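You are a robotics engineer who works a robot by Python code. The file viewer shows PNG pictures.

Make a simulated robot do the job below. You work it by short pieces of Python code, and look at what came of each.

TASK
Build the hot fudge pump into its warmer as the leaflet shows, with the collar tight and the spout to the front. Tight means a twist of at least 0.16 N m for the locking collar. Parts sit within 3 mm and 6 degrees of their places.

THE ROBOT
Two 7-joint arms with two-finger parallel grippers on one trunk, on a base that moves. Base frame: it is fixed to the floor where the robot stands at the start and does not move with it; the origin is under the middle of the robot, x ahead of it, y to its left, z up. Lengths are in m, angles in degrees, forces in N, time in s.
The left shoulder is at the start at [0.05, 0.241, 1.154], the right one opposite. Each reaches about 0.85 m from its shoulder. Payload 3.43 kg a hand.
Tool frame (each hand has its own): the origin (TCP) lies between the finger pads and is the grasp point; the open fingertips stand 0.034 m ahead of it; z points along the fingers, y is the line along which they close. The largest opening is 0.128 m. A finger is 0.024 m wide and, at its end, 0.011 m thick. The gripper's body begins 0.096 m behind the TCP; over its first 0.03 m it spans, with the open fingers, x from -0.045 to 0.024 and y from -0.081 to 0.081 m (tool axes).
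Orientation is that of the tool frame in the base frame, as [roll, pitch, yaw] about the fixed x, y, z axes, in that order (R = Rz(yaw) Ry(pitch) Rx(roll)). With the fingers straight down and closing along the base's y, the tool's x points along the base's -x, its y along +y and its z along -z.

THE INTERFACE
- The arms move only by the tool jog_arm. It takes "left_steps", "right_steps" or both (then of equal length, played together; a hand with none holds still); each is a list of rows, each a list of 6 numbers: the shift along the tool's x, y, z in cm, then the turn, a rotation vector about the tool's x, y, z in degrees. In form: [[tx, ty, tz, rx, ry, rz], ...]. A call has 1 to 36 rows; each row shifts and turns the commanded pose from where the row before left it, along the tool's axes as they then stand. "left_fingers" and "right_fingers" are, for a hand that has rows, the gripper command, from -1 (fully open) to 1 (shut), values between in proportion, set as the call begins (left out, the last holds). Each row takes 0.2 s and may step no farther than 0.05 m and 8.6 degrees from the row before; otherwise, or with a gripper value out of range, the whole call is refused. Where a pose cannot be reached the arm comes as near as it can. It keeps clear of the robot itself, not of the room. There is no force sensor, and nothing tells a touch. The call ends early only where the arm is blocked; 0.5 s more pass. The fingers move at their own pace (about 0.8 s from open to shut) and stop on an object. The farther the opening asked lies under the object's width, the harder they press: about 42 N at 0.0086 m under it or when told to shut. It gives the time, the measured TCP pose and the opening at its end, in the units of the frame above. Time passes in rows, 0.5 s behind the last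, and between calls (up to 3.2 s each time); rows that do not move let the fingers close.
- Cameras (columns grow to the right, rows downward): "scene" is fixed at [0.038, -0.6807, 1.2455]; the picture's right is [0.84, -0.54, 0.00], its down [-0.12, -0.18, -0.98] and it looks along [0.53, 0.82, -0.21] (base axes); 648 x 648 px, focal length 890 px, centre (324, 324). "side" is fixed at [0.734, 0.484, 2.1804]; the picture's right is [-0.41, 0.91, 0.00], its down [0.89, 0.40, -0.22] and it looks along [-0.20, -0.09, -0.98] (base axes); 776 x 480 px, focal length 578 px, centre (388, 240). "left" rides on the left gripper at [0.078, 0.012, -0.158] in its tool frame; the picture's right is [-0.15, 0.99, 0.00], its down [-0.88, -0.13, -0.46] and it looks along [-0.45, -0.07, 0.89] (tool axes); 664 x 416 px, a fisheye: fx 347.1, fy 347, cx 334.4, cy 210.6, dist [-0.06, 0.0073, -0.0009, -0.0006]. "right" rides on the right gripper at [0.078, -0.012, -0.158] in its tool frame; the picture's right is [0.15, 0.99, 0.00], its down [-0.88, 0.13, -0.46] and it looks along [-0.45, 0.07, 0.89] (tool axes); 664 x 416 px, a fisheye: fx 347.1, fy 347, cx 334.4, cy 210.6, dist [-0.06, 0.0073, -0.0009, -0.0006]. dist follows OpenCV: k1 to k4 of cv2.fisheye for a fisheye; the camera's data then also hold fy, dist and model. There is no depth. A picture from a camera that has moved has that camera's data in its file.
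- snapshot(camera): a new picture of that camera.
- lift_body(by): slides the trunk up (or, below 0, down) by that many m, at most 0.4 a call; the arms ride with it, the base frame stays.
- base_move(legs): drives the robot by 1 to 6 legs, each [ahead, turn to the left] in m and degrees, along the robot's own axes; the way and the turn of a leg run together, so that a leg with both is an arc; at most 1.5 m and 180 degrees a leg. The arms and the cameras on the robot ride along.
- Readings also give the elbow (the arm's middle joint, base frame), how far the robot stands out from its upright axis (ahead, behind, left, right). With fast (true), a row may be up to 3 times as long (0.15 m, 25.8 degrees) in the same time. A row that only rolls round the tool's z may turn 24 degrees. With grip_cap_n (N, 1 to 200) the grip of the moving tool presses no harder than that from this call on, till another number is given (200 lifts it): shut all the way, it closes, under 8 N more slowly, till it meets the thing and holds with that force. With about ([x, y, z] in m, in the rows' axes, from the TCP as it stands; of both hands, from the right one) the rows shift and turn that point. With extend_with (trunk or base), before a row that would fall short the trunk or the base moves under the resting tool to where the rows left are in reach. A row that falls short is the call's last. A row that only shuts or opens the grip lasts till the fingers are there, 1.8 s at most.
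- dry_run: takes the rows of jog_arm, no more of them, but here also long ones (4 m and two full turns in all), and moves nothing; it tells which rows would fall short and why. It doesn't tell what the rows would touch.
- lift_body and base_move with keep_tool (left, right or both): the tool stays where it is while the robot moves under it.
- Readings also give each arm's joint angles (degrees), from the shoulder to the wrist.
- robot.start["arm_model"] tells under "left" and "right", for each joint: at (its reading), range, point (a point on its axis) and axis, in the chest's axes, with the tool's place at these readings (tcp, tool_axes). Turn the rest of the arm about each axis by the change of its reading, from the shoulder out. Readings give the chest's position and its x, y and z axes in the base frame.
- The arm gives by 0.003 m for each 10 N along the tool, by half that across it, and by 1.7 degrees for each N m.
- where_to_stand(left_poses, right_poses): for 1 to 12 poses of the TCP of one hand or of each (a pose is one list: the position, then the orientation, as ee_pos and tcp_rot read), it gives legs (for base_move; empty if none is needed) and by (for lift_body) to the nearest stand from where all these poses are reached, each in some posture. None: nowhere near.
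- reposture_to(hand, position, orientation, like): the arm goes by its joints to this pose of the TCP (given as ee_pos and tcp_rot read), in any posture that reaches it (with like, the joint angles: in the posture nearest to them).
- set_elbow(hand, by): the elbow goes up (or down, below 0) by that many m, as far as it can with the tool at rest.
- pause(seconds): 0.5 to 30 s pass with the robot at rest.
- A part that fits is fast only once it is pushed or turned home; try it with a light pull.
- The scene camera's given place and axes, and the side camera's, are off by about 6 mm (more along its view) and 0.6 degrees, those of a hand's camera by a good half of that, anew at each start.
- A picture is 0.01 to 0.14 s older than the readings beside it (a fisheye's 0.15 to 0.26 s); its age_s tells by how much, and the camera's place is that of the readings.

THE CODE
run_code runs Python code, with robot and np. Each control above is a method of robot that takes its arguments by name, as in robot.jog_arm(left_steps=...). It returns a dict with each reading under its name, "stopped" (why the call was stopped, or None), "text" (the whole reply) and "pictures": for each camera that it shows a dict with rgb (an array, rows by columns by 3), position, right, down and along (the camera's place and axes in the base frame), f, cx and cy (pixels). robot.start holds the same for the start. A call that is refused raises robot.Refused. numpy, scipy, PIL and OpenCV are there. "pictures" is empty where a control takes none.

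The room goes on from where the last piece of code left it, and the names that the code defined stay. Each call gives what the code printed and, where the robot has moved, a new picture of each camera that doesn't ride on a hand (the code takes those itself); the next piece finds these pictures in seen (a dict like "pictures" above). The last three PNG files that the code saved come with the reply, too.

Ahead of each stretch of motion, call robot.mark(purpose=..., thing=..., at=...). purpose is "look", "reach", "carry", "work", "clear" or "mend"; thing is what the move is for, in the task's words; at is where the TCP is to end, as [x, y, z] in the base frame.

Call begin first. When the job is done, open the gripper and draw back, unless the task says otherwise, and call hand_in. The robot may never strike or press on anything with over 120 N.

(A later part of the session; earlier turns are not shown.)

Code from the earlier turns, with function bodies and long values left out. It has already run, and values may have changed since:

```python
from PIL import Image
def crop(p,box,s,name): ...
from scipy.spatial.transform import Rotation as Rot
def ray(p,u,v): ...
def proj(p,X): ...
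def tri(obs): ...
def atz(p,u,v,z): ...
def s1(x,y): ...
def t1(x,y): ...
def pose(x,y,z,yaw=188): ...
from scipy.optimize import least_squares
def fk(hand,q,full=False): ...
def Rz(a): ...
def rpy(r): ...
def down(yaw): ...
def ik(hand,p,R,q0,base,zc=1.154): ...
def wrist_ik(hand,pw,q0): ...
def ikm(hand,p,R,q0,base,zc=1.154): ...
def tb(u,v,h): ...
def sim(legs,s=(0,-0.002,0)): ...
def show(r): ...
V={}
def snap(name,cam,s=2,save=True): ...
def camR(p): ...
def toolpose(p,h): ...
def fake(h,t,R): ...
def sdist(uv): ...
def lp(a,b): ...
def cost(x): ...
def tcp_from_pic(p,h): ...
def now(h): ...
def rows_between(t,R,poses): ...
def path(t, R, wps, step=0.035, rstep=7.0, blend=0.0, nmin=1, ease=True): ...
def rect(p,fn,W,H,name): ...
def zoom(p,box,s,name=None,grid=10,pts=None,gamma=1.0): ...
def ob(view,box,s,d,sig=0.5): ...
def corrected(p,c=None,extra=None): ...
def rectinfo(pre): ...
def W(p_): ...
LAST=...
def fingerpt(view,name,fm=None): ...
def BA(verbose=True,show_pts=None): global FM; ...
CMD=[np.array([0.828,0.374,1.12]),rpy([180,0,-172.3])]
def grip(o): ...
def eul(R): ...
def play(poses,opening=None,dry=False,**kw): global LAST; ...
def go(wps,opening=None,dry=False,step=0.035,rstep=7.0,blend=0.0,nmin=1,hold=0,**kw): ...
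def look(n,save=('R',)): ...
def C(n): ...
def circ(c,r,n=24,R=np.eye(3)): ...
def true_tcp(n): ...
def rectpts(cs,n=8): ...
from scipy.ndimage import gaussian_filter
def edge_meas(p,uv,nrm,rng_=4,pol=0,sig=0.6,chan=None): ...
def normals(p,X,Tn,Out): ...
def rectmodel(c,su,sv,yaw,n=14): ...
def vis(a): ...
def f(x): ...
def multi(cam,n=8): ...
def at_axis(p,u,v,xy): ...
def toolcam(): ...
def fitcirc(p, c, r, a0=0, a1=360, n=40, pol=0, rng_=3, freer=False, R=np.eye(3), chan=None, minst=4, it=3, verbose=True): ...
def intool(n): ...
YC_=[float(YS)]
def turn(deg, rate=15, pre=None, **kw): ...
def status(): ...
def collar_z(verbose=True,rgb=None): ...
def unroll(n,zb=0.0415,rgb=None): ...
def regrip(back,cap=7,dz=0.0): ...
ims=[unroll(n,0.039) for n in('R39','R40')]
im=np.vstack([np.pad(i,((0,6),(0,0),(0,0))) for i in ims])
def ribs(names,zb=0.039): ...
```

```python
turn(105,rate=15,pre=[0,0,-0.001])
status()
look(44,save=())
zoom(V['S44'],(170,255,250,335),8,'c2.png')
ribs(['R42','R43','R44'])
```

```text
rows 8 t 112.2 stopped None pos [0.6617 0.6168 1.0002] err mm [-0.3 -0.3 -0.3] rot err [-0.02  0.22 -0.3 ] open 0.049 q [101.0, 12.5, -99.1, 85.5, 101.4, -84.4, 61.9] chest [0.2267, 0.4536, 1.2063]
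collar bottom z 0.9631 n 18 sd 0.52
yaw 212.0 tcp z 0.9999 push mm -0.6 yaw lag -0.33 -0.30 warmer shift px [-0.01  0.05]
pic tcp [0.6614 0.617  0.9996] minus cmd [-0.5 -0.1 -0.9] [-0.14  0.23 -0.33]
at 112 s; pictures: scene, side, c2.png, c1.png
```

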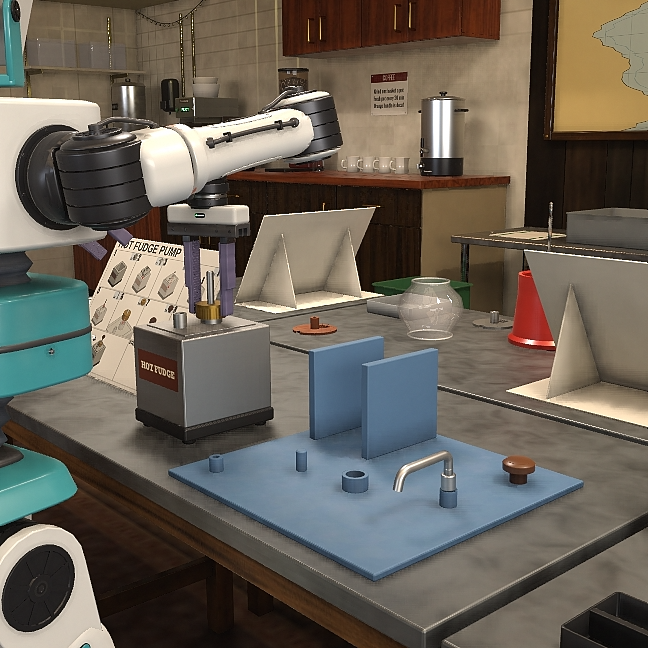

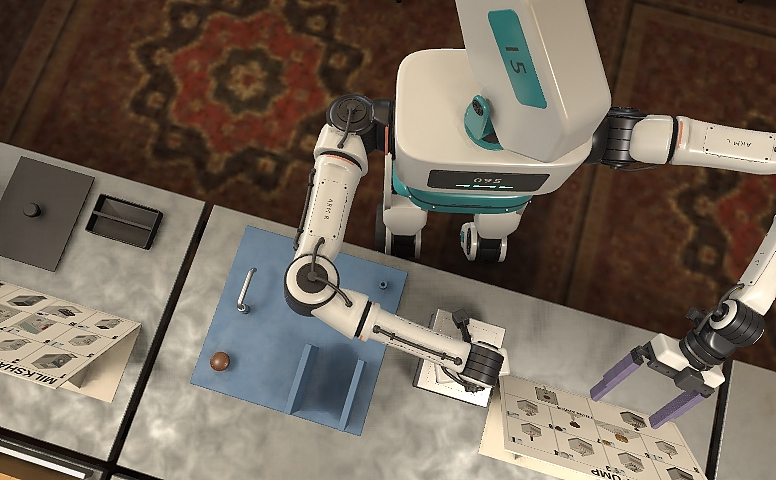

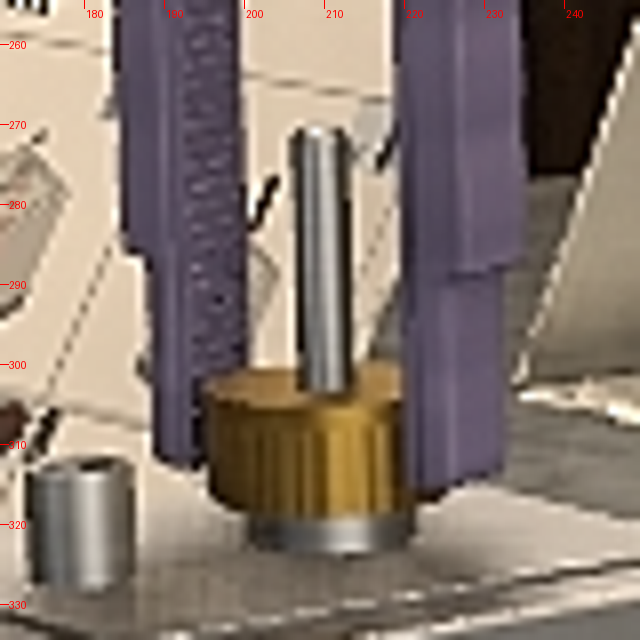

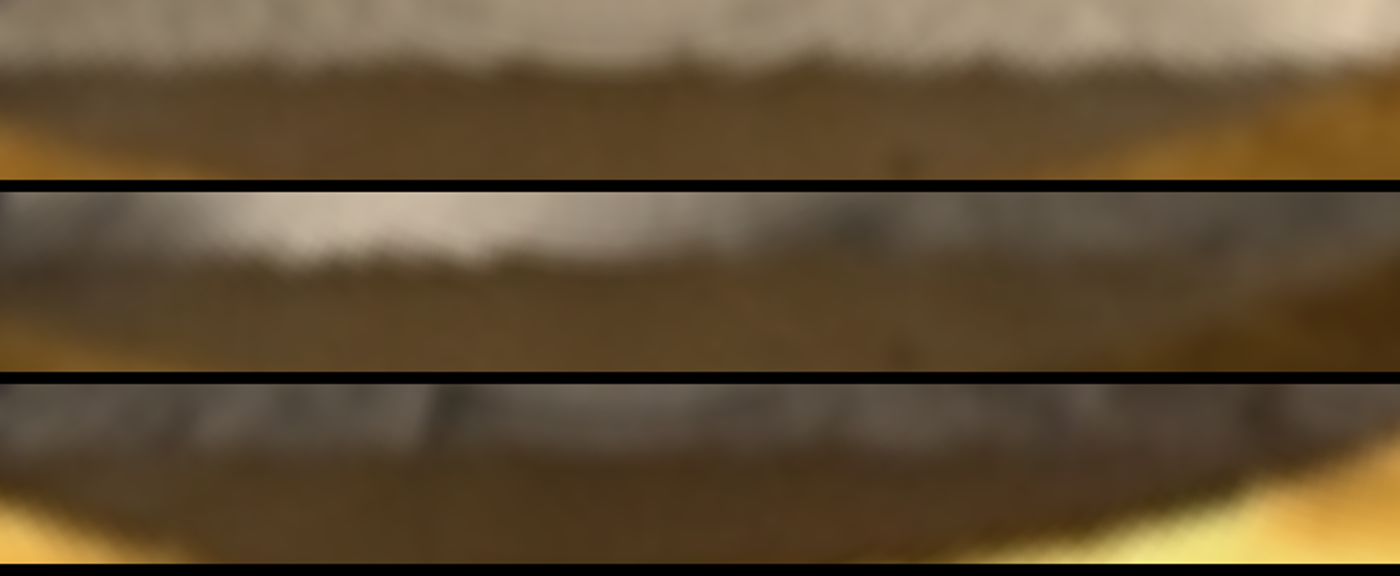

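```python
turn(102,rate=15,pre=[0,0,-0.0008])
status()
look(45,save=())
zoom(V['S45'],(170,255,250,335),8,'c2.png')
ribs(['R42','R44','R45'])
```

```text
rows 8 t 114.3 stopped None pos [0.6612 0.6185 0.9988] err mm [-0.8  1.4 -0.9] rot err [ 0.09  0.03 -0.3 ] open 0.049 q [105.6, 11.6, -105.4, 85.9, 106.3, -79.2, 163.1] chest [0.2274, 0.4533, 1.2086]
collar bottom z 0.9621 n 17 sd 0.54
yaw 110.0 tcp z 0.9997 push mm 0.0 yaw lag -0.34 -0.30 warmer shift px [-0.01  0.03]
pic tcp [0.6623 0.6165 1.0006] minus cmd [ 0.3 -0.5  0.9] [ 0.17 -0.01 -0.34]
at 114 s; pictures: scene, side, c2.png, c1.png
```

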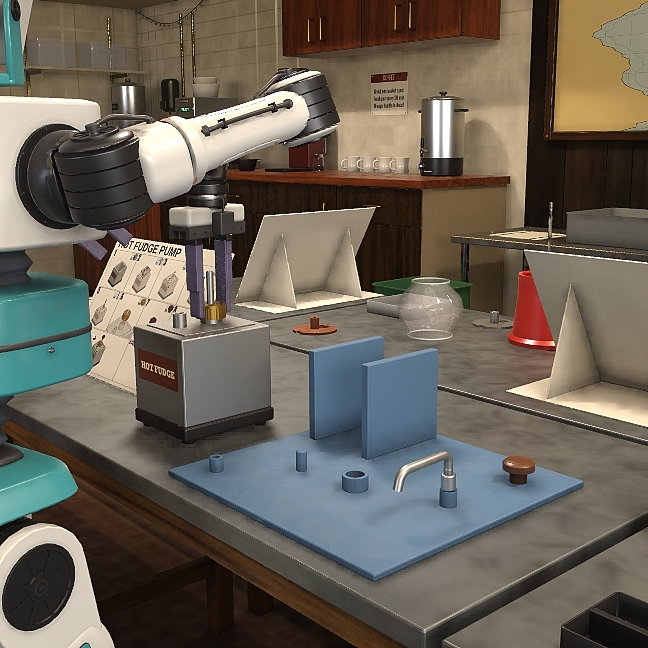

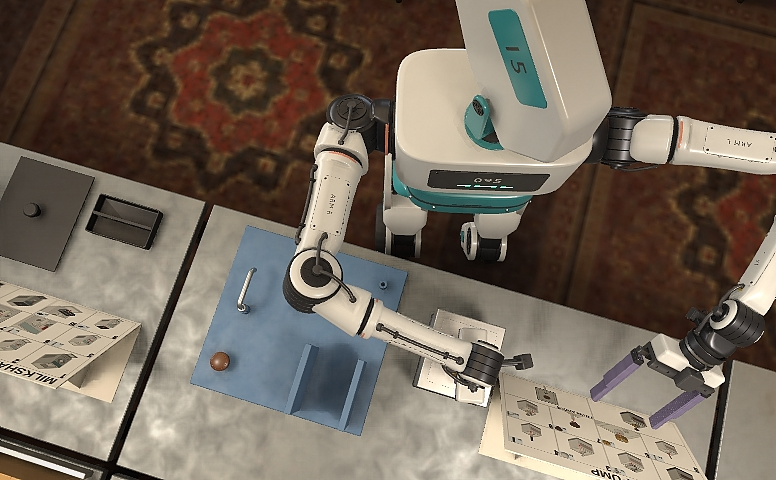

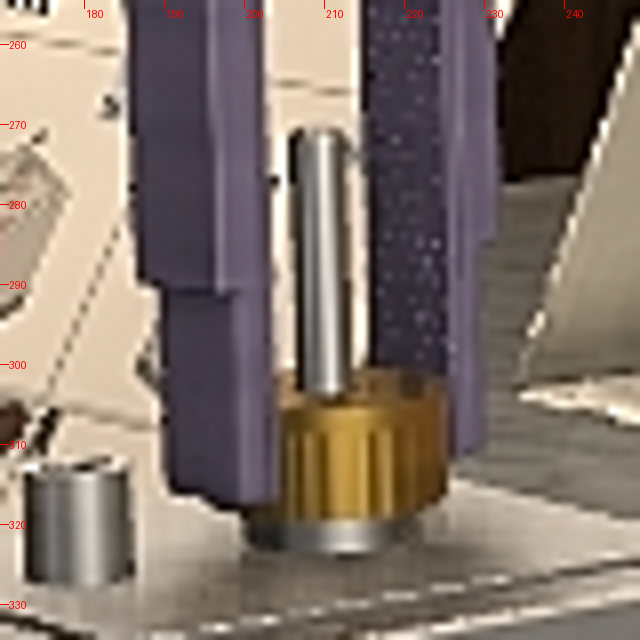

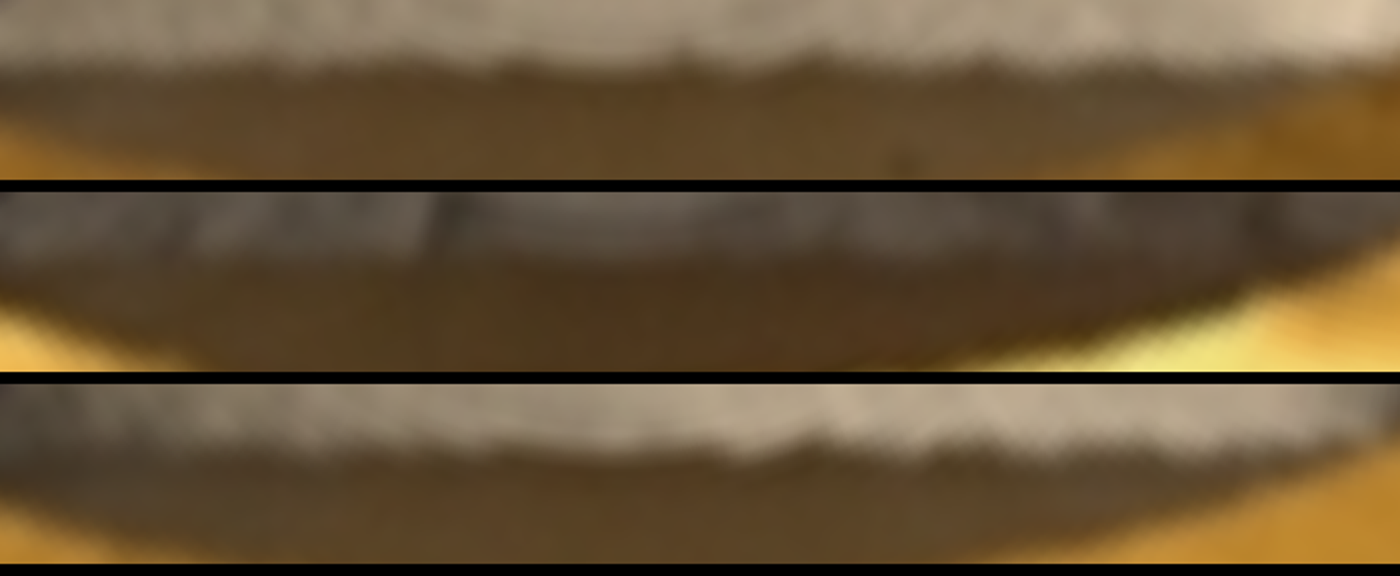

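```python
im=Image.new('RGB',(1450,1350))
for i,n in enumerate(('S39','S44','S45')): im.paste(zoom(V[n],(130,300,275,345),10),(0,450*i))
im.save('c2.png')
a=zoom(V['L42'],(25,15,175,125),5);b_=zoom(V['L45'],(25,15,175,125),5)
im=Image.new('RGB',(1500,550));im.paste(a,(0,0));im.paste(b_,(750,0));im.save('c3.png')
```

```text
at 114 s; pictures: c2.png, c3.png
```

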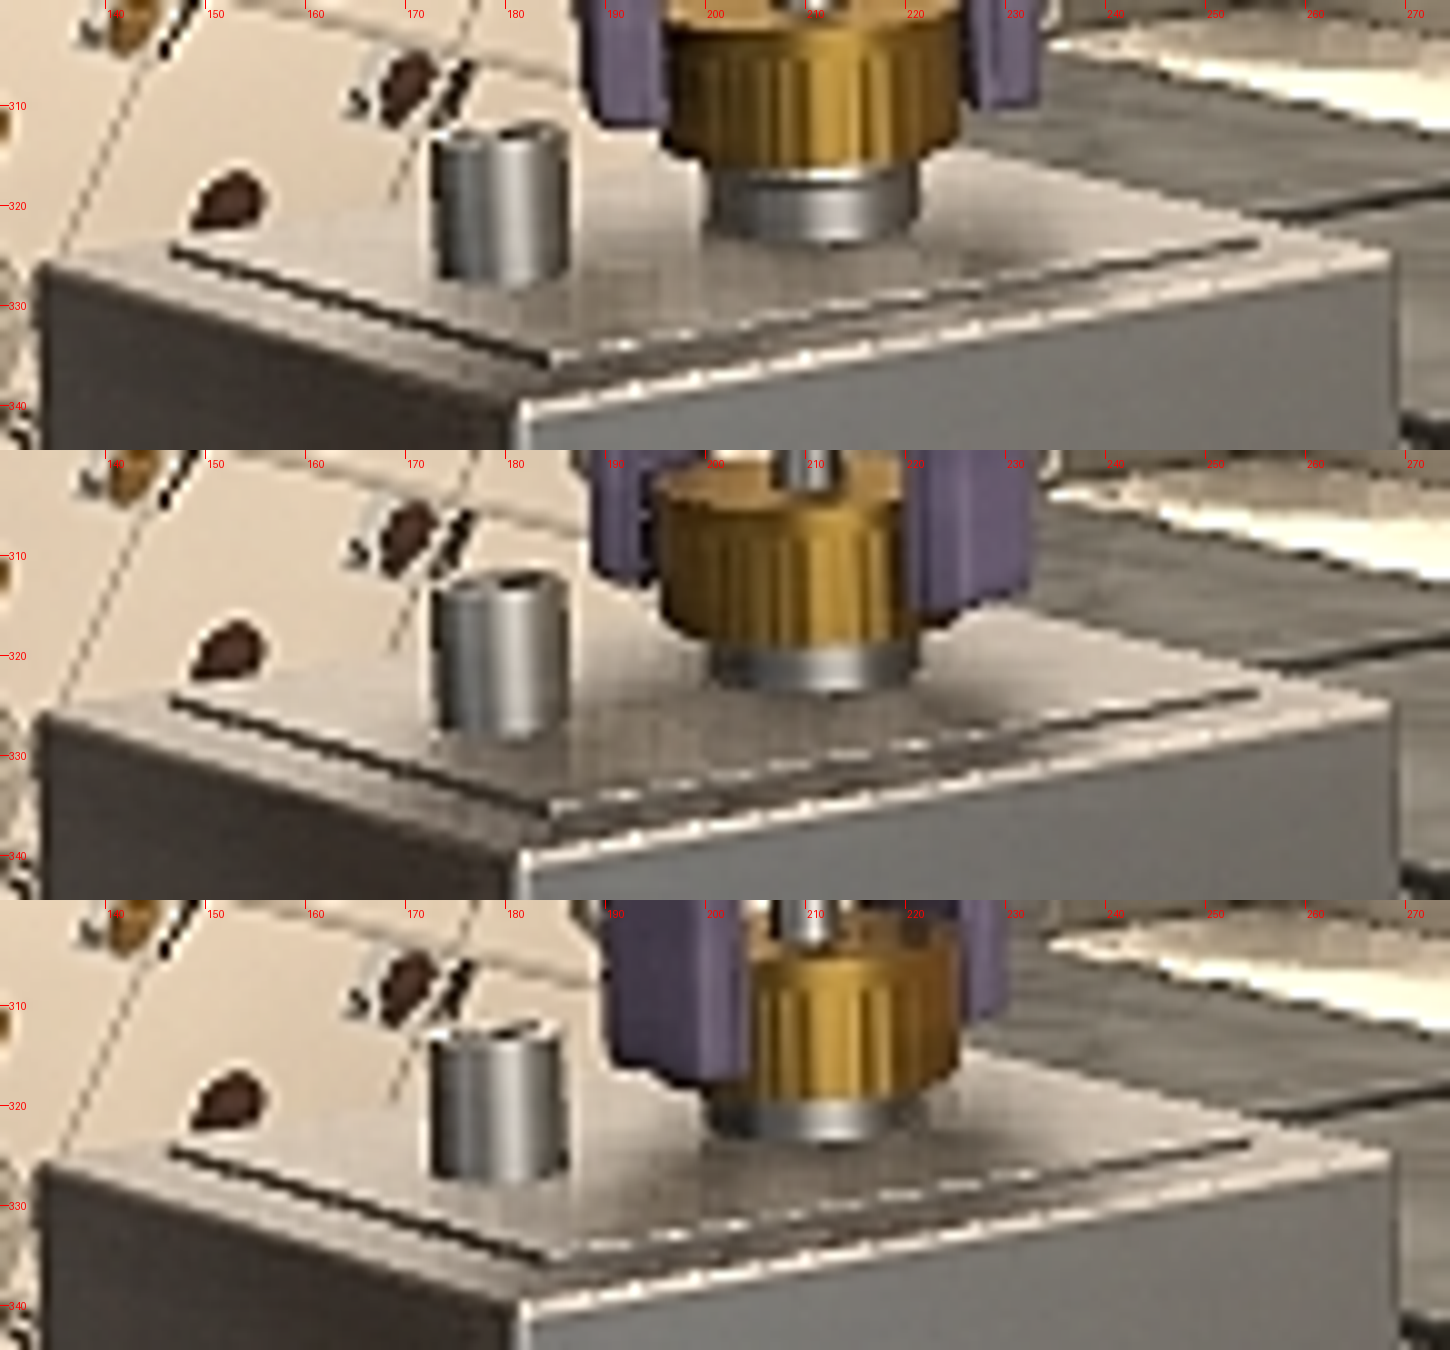

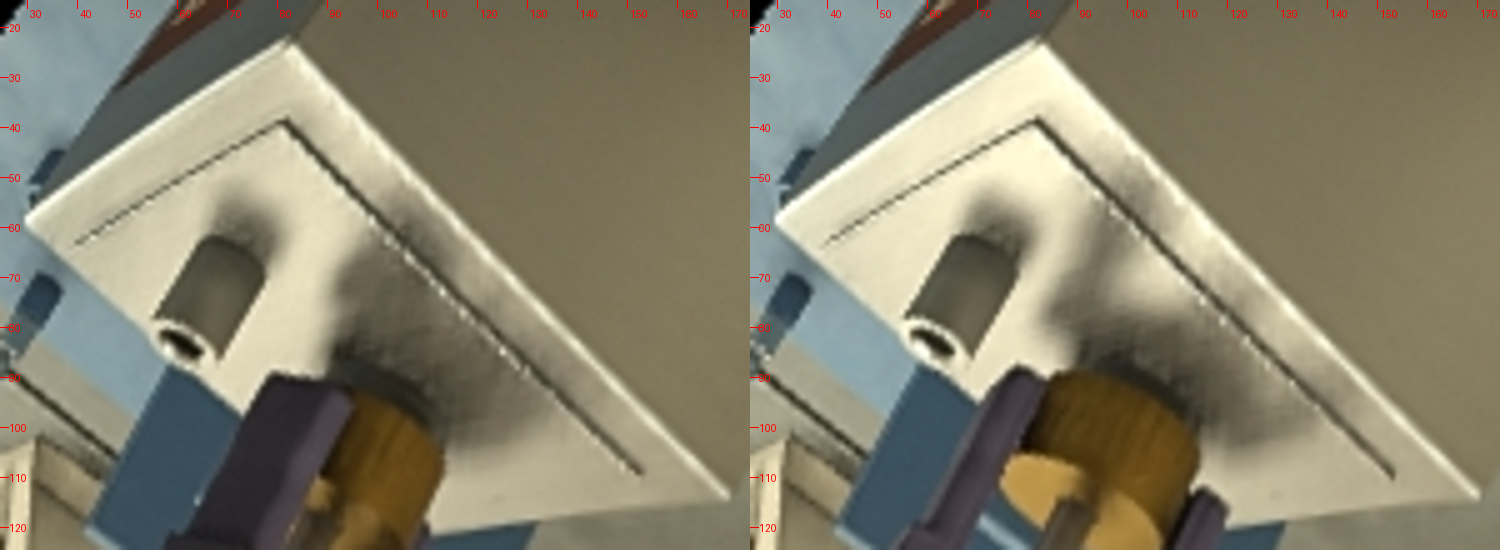

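```python
regrip(322)
look(46,save=())
turn(80,rate=14,pre=[-0.0003,-0.0004,-0.0007])
status()
look(47,save=())
zoom(V['S47'],(170,255,250,335),8,'c2.png')
ribs(['R45','R46','R47'])
```

```text
rows 1 t 115.0 stopped None pos [0.661  0.6182 0.9987] err mm [-1.   1.1 -1. ] rot err [ 0.09  0.03 -0.3 ] open 0.0583 q [105.5, 11.6, -105.4, 85.9, 106.3, -79.3, 163.1] chest [0.2271, 0.453, 1.2086]
rows 14 t 118.2 stopped None pos [0.66   0.6163 0.9997] err mm [-2.  -0.8  0. ] rot err [-0.25 -0.13  0.1 ] open 0.0583 q [94.4, 13.1, -91.2, 85.9, 94.1, -90.3, -157.3] chest [0.2255, 0.4543, 1.2111]
rows 1 t 119.6 stopped None pos [0.6598 0.6164 0.9996] err mm [-2.2 -0.7 -0.1] rot err [-0.16  0.16 -0.  ] open 0.0492 q [94.3, 13.2, -91.1, 85.8, 94.3, -90.2, -157.4] chest [0.2255, 0.4543, 1.211]
pic tcp [0.6615 0.6157 1.0015] minus cmd [-0.5 -1.4  1.8] [-0.08  0.03 -0.02]
rows 7 t 121.4 stopped None pos [0.6608 0.6168 0.9994] err mm [-0.9  0.1  0.4] rot err [ 0.31  0.06 -0.3 ] open 0.0492 q [95.6, 13.4, -92.8, 86.2, 95.6, -88.6, -77.0] chest [0.2264, 0.4543, 1.2104]
collar bottom z 0.9612 n 11 sd 0.60
yaw 352.0 tcp z 0.9997 push mm 0.7 yaw lag -0.32 -0.30 warmer shift px [-0.02  0.03]
pic tcp [0.6604 0.617  1.    ] minus cmd [-1.2  0.3  1. ] [ 0.32 -0.03 -0.32]
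at 121 s; pictures: scene, side, c2.png, c1.png
```

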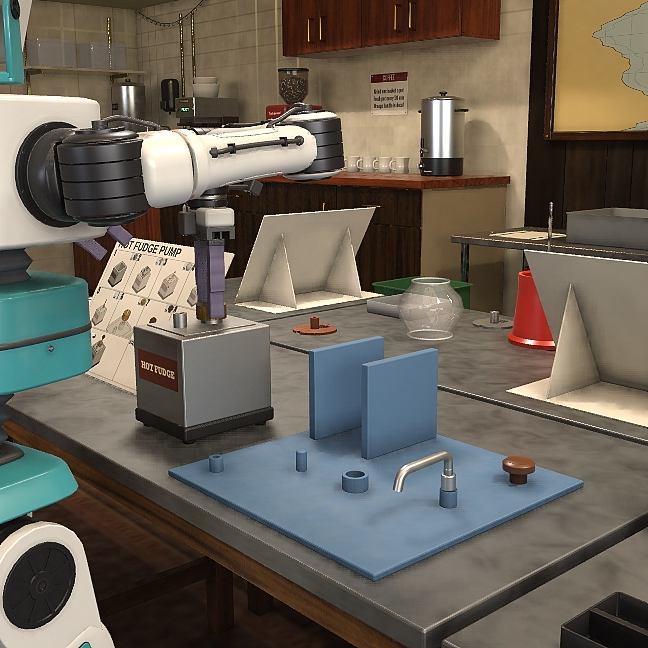

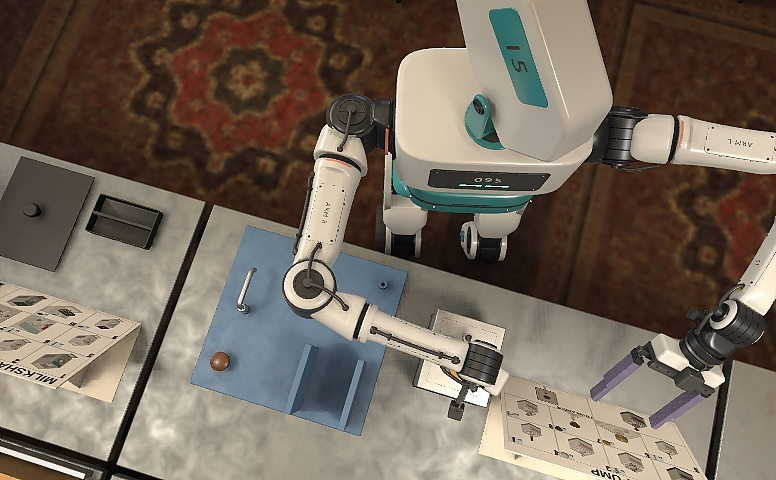

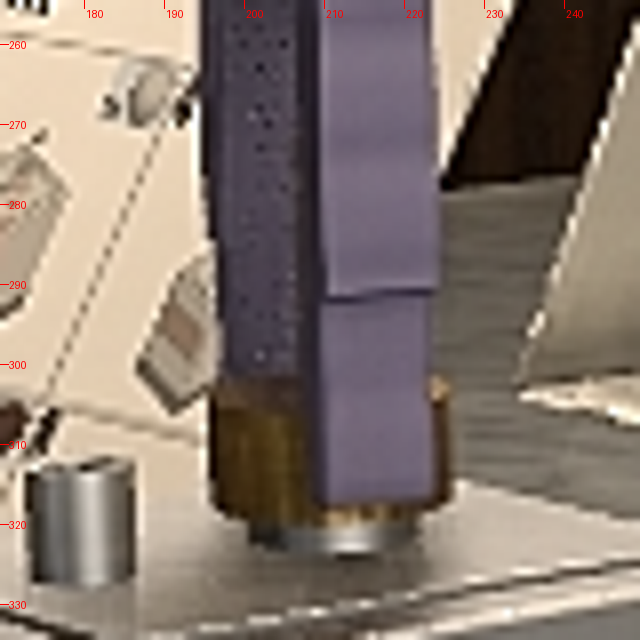

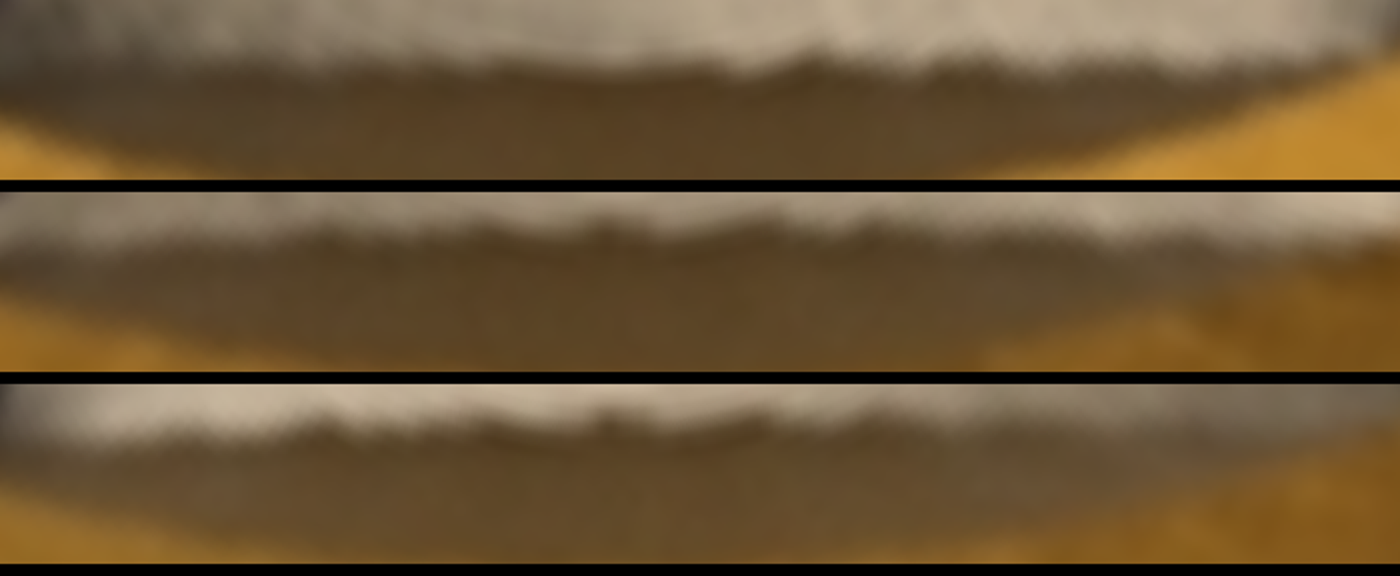

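```python
def phase(n):
    im=unroll(n,0.039).astype(float);y=(im[...,0]-im[...,2])/(im.sum(2)+20)
    y=gaussian_filter(y,(2,4));a=np.linspace(-70,70,700);sel=np.abs(a)<42;e=[]
    for j in np.where(sel)[0]:
        pr=y[:62,j];th=(pr[:3].mean()+pr[50:60].mean())/2;e.append(np.sum(np.clip((th-pr)/(0.04)+0.5,0,1)))
    a=a[sel];A=np.c_[np.cos(2*np.pi*a/15),np.sin(2*np.pi*a/15),np.vander(a/40,6)]
    k=np.linalg.lstsq(A,-np.array(e),rcond=None)[0];return round(float(np.degrees(np.arctan2(k[1],k[0]))/24),1),round(float(np.hypot(*k[:2])),2)
print([(n,phase('R%d'%n)) for n in range(35,48)])
ph0=phase('R46')[0];n=47
for deg in (80,80,80):
    turn(deg,rate=14,pre=[0,0,-0.0007]);status();n+=1;look(n,save=())
    ph=phase('R%d'%n);dp=(ph[0]-ph0+7.5)%15-7.5;lag=np.degrees(Rot.from_matrix(toolpose(LAST,'right')[1]@CMD[1].T).as_rotvec())[2]
    print('phase',ph,'slip',dp,'lag',lag)
    if abs(dp)>1.5 or lag>0.0: break
zoom(V['S%d'%n],(170,255,250,335),8,'c2.png')
ribs(['R%d'%k for k in range(47,n+1)])
```

```text
[(35, (0.3, 1.63)), (36, (-0.2, 1.67)), (37, (-0.0, 1.38)), (38, (-0.7, 1.76)), (39, (6.8, 1.85)), (40, (6.5, 2.17)), (41, (6.4, 2.26)), (42, (-1.9, 1.78)), (43, (-2.2, 1.46)), (44, (-2.0, 1.33)), (45, (-2.7, 1.93)), (46, (5.7, 1.64)), (47, (5.1, 1.72))]
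rows 7 t 123.4 stopped None pos [0.6618 0.6152 0.9979] err mm [ 0.1 -1.5 -0.4] rot err [-0.1 -0.   0.1] open 0.0496 q [98.6, 12.9, -96.5, 85.8, 98.7, -86.3, 2.0] chest [0.2264, 0.454, 1.2063]
collar bottom z 0.9613 n 18 sd 0.86
yaw 272.0 tcp z 0.9982 push mm -0.1 yaw lag 0.20 0.10 warmer shift px [-0.03  0.02]
pic tcp [0.6621 0.6158 0.9985] minus cmd [ 0.5 -0.9  0.2] [-0.17 -0.04  0.2 ]
phase (-4.9, 1.01) slip 4.399999999999999 lag 0.09999997461518739
at 123 s; pictures: scene, side, c2.png, c1.png
```

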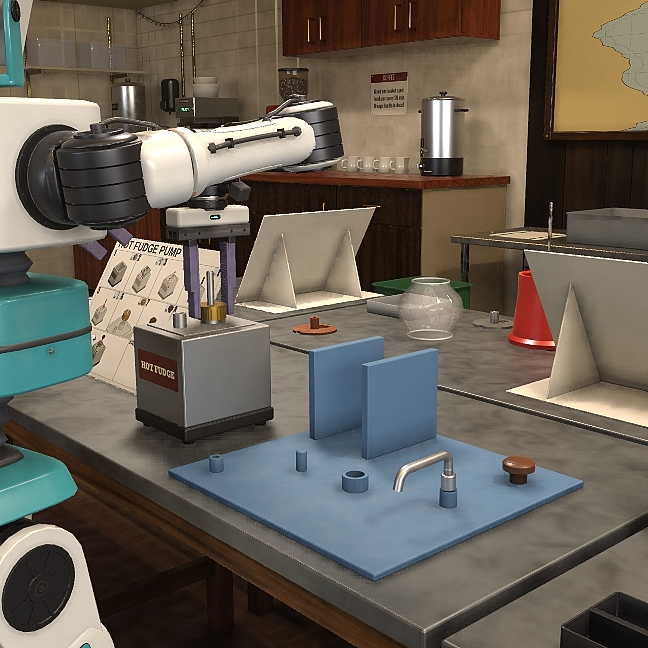

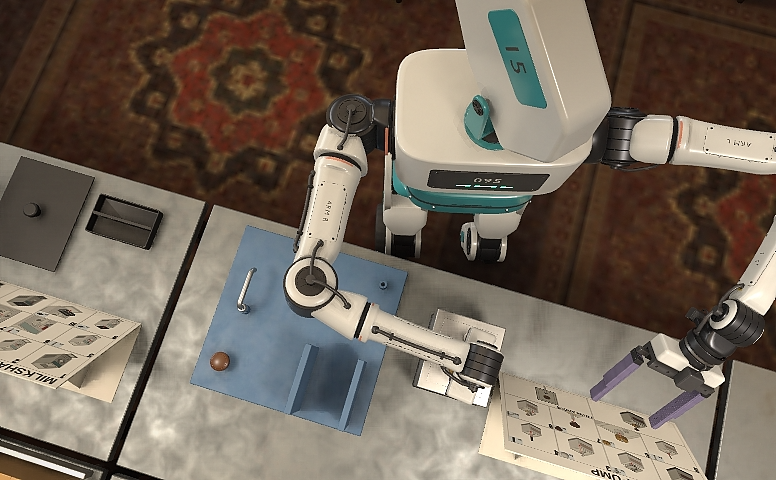

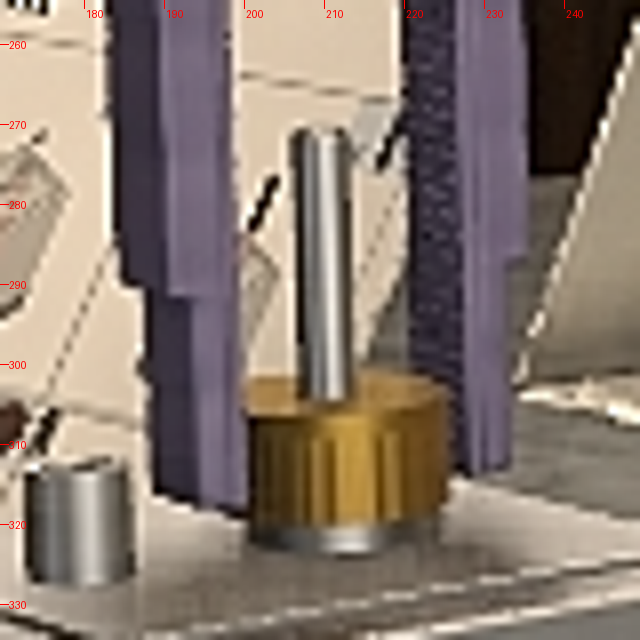

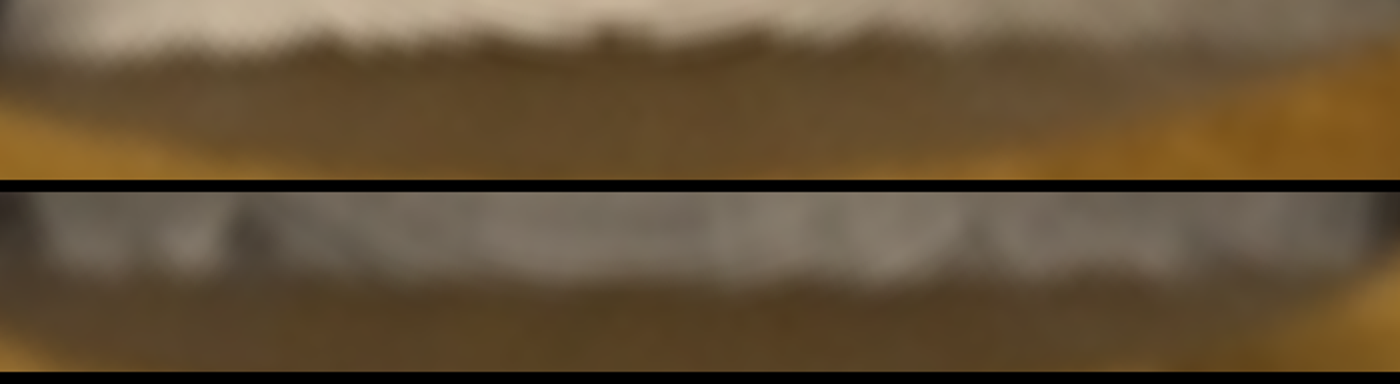

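```python
turn(22,rate=5.5,pre=[0,0,0],opening=0.0,grip_cap_n=11)
status();look(49,save=())
print(phase('R48'),phase('R49'))
im=Image.new('RGB',(1450,1350))
for i,n in enumerate(('S39','S48','S49')): im.paste(zoom(V[n],(130,300,275,345),10),(0,450*i))
im.save('c2.png')
ribs(['R48','R49'])
```

```text
rows 5 t 124.9 stopped None pos [0.6616 0.6156 0.9983] err mm [-0.1 -1.1  0. ] rot err [ 0.25 -0.2   0.2 ] open 0.0494 q [98.7, 13.0, -96.5, 86.1, 98.7, -86.0, 24.2] chest [0.2264, 0.454, 1.2063]
collar bottom z 0.9613 n 22 sd 0.57
yaw 250.0 tcp z 0.9986 push mm 0.3 yaw lag 0.09 0.20 warmer shift px [-0.03  0.02]
pic tcp [0.6611 0.6155 0.9989] minus cmd [-0.6 -1.2  0.6] [ 0.08 -0.16  0.09]
(-4.9, 1.01) (1.9, 2.28)
at 125 s; pictures: scene, side, c2.png, c1.png
```

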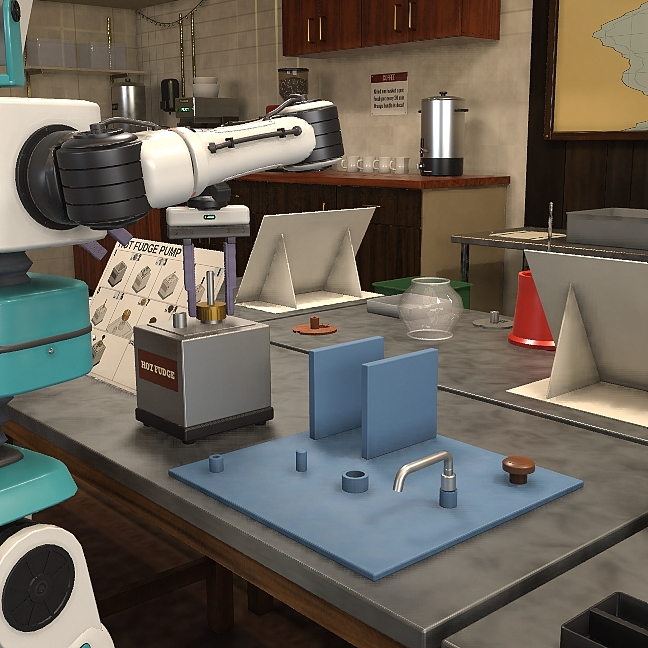

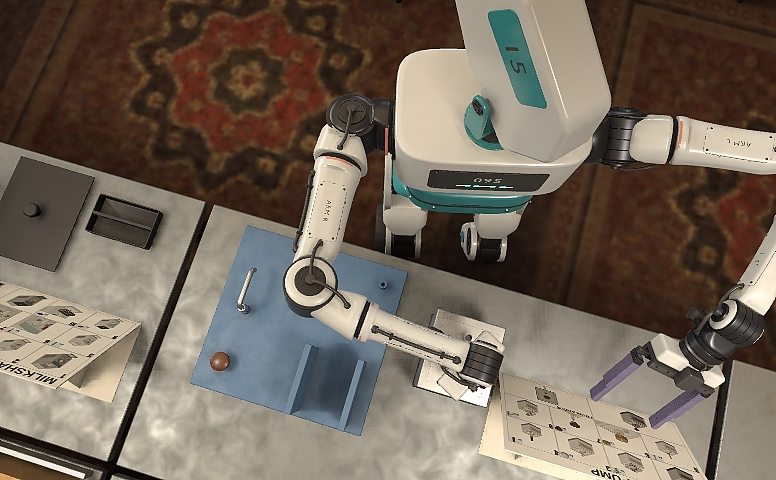

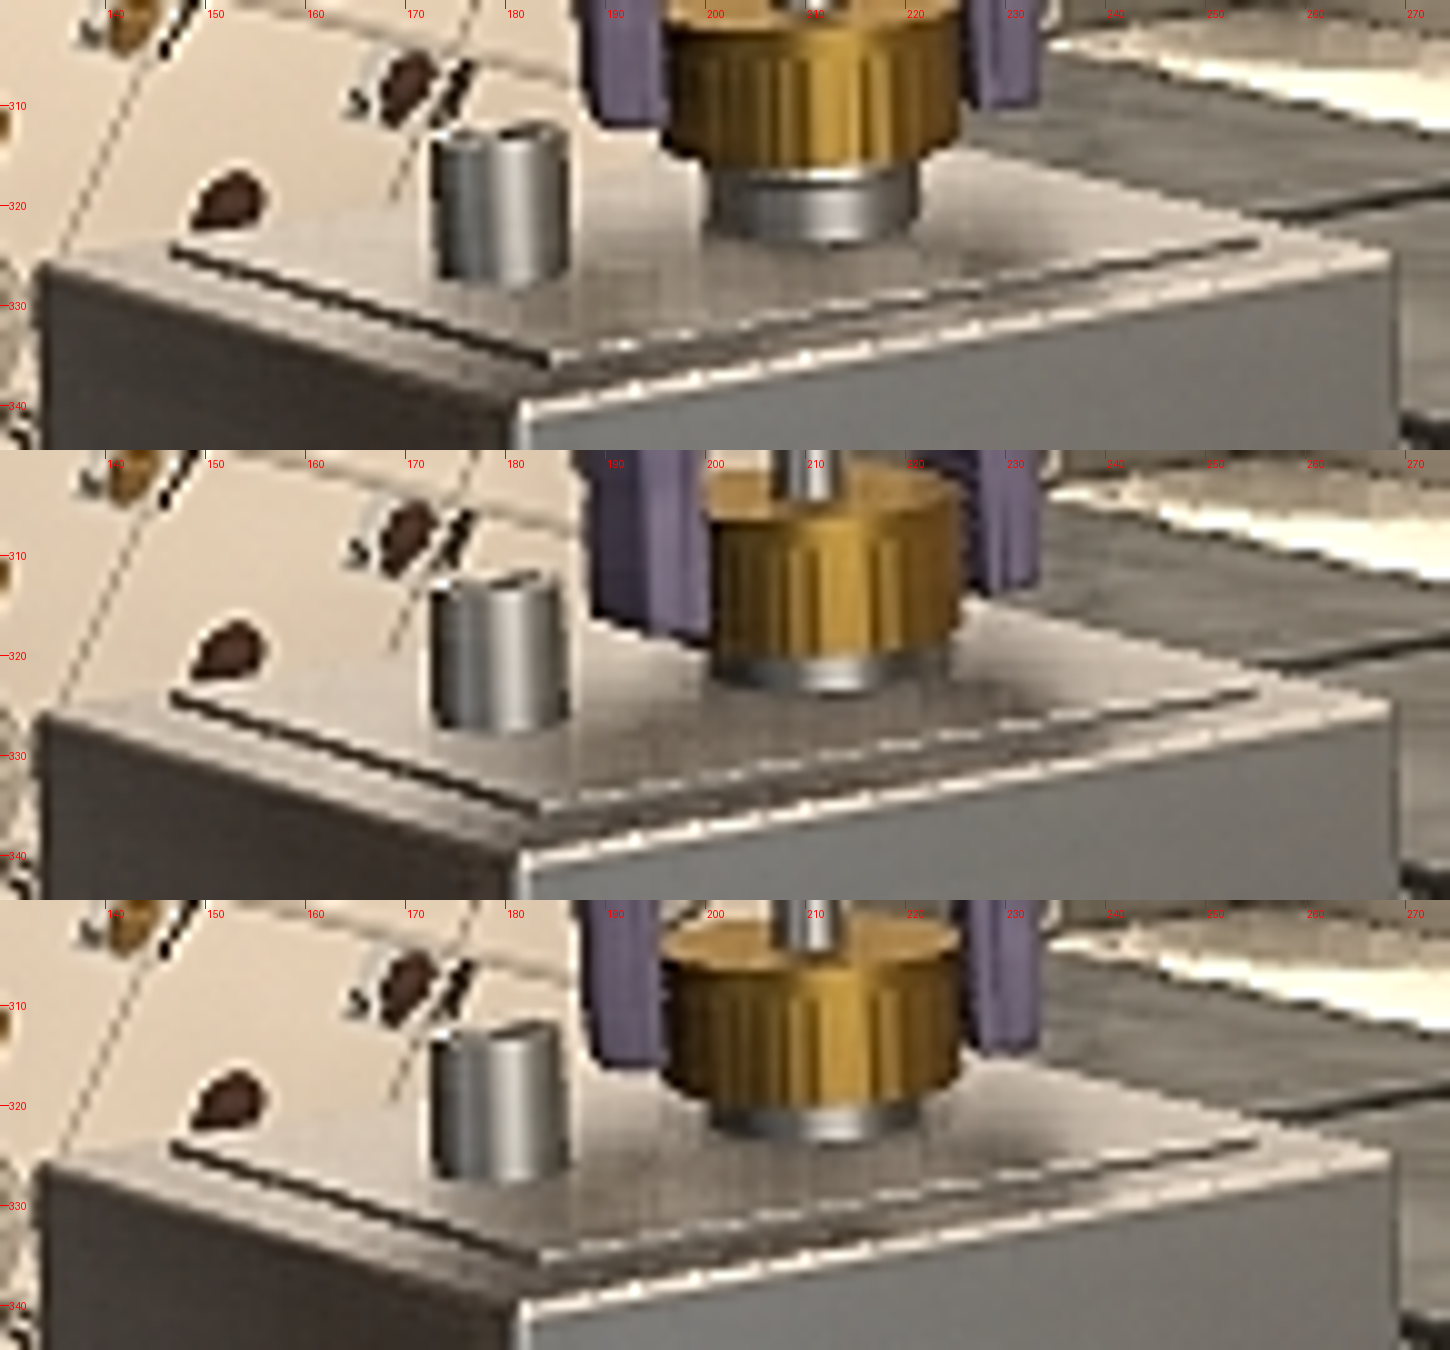

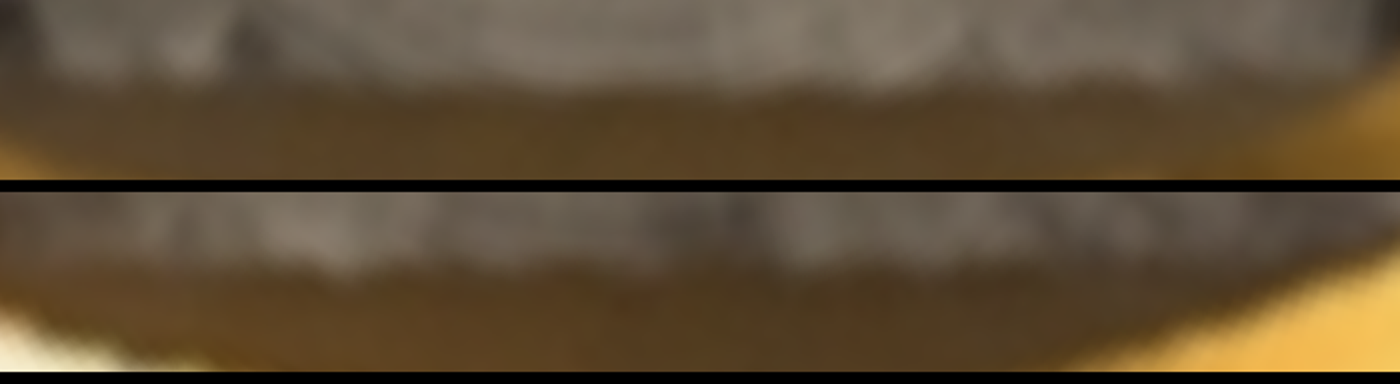

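```python
ps=[(CMD[0].copy(),down(YC_[0]))]*3+[(CMD[0].copy(),down(YC_[0]-a)) for a in (0.4,0.8,0.8)]
play(ps,opening=0.0,grip_cap_n=22);YC_[0]-=0.8
status();look(50,save=())
print(phase('R49'),phase('R50'))
def rot_between(a,b):
    # turn of the hand against the warmer, from the warmer's edges in two hand pictures
    out=[]
    for n in (a,b):
        p=intool(n);t,R=CMD[0],down(250);c0=R.T@(np.array([0.6413,0.6143,0.9497])-t)
        def model(x): 
            X,Tn,O=rectmodel(np.zeros(3),0.1666,0.1485,7.8+x[2],30);return (X@R)+c0+[x[0],x[1],0],Tn@R,O@R
        x=np.zeros(3)
        for it in range(3):
            X,Tn,O=model(x);uv,nn=normals(p,X,Tn,O);ins=(uv[:,1]>8)&(uv[:,1]<270)&((np.abs(uv[:,0]-334)>115)|(uv[:,1]<135))
            d,st=edge_meas(p,uv,nn,4,pol=-1);ok=ins&(st>6);tg=uv+nn*d[:,None]
            x=least_squares(lambda x:((proj(p,model(x)[0])-tg)*nn).sum(1)[ok],x,loss='soft_l1',f_scale=0.3,x_scale=[1e-3,1e-3,1]).x
        out.append(x);print(n,x*[1000,1000,1],ok.sum())
    return out[1][2]-out[0][2]
print('hand really turned',rot_between('R49','R50'))
```

```text
rows 6 t 126.3 stopped None pos [0.6616 0.6154 0.9983] err mm [-0.1 -1.3  0. ] rot err [-0.13 -0.06  0.4 ] open 0.0493 q [98.7, 12.9, -96.5, 85.9, 98.8, -86.2, 24.8] chest [0.2265, 0.4542, 1.2063]
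collar bottom z 0.9612 n 22 sd 0.59
yaw 249.2 tcp z 0.9987 push mm 0.4 yaw lag 0.26 0.40 warmer shift px [-0.04  0.02]
pic tcp [0.6612 0.6158 0.9992] minus cmd [-0.4 -0.9  0.9] [-0.11 -0.01  0.26]
(1.9, 2.28) (1.0, 1.93)
R49 [ 0.2055 -0.6482 -0.0763] 70
R50 [ 0.154  -0.7767  0.5975] 70
hand really turned 0.6738570500804147
at 126 s; pictures: scene, side
```

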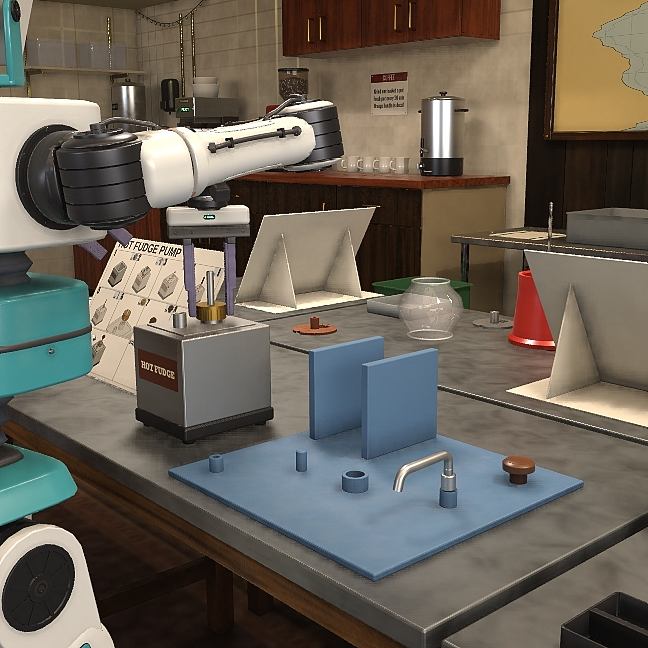

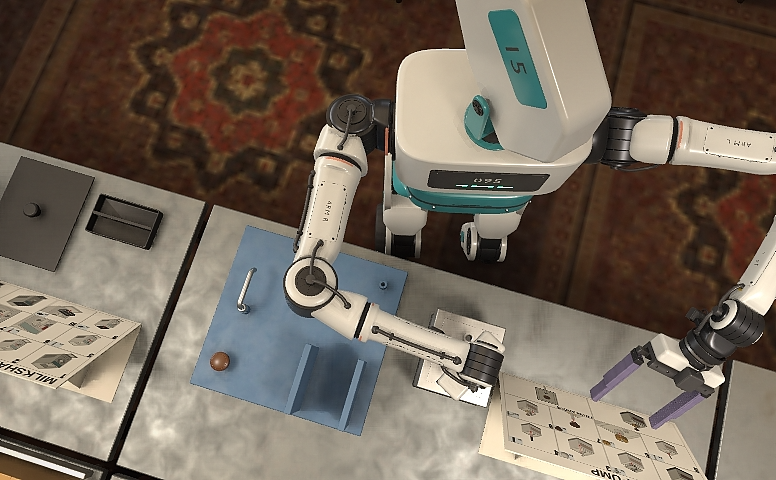

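```python
play([(CMD[0].copy(),down(YC_[0]-a)) for a in (0.6,1.2,1.2)]);YC_[0]-=1.2
status();look(51,save=())
robot.mark(purpose='clear',thing='locking collar',at=[0.661,0.6164,1.09])
play([(CMD[0],CMD[1])]*4,opening=0.060)
status();look(52,save=())
print(phase('R51'))
print('wind',rot_between('R50','R51'))
sb=rot_between('R51','R52');print('spring-back deg',sb,'twist Nm',sb/1.7)
im=Image.new('RGB',(1450,900))
for i,n in enumerate(('S49','S52')): im.paste(zoom(V[n],(130,300,275,345),10),(0,450*i))
im.save('c2.png')
```

```text
rows 3 t 127.0 stopped None pos [0.6614 0.6151 0.9983] err mm [-0.3 -1.6  0. ] rot err [-0.13 -0.06  0.6 ] open 0.0493 q [98.7, 12.9, -96.6, 85.9, 98.8, -86.2, 25.7] chest [0.2264, 0.4539, 1.2063]
collar bottom z 0.9613 n 22 sd 0.57
yaw 248.0 tcp z 0.9984 push mm 0.1 yaw lag 0.57 0.60 warmer shift px [-0.03  0.01]
pic tcp [0.661  0.6158 0.9986] minus cmd [-0.7 -0.9  0.3] [-0.17  0.02  0.57]
rows 4 t 128.2 stopped None pos [0.6615 0.6151 0.9983] err mm [-0.2 -1.6  0. ] rot err [-0.19  0.07  0.1 ] open 0.0604 q [98.8, 12.9, -96.6, 85.9, 98.8, -86.2, 26.2] chest [0.2263, 0.454, 1.2063]
collar bottom z 0.9612 n 22 sd 0.51
yaw 248.0 tcp z 0.9982 push mm -0.1 yaw lag 0.01 0.10 warmer shift px [-0.03  0.02]
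pic tcp [0.6619 0.6158 0.9981] minus cmd [ 0.2 -0.9 -0.2] [-0.13 -0.05  0.01]
(0.3, 1.52)
R50 [ 0.154  -0.7767  0.5975] 70
R51 [ 0.0637 -0.9323  1.208 ] 66
wind 0.6105122552570683
R51 [ 0.0637 -0.9323  1.208 ] 66
R52 [ 0.1965 -1.0148  2.1465] 71
spring-back deg 0.9384123758847369 twist Nm 0.5520072799321982
at 128 s; pictures: scene, side, c2.png
```

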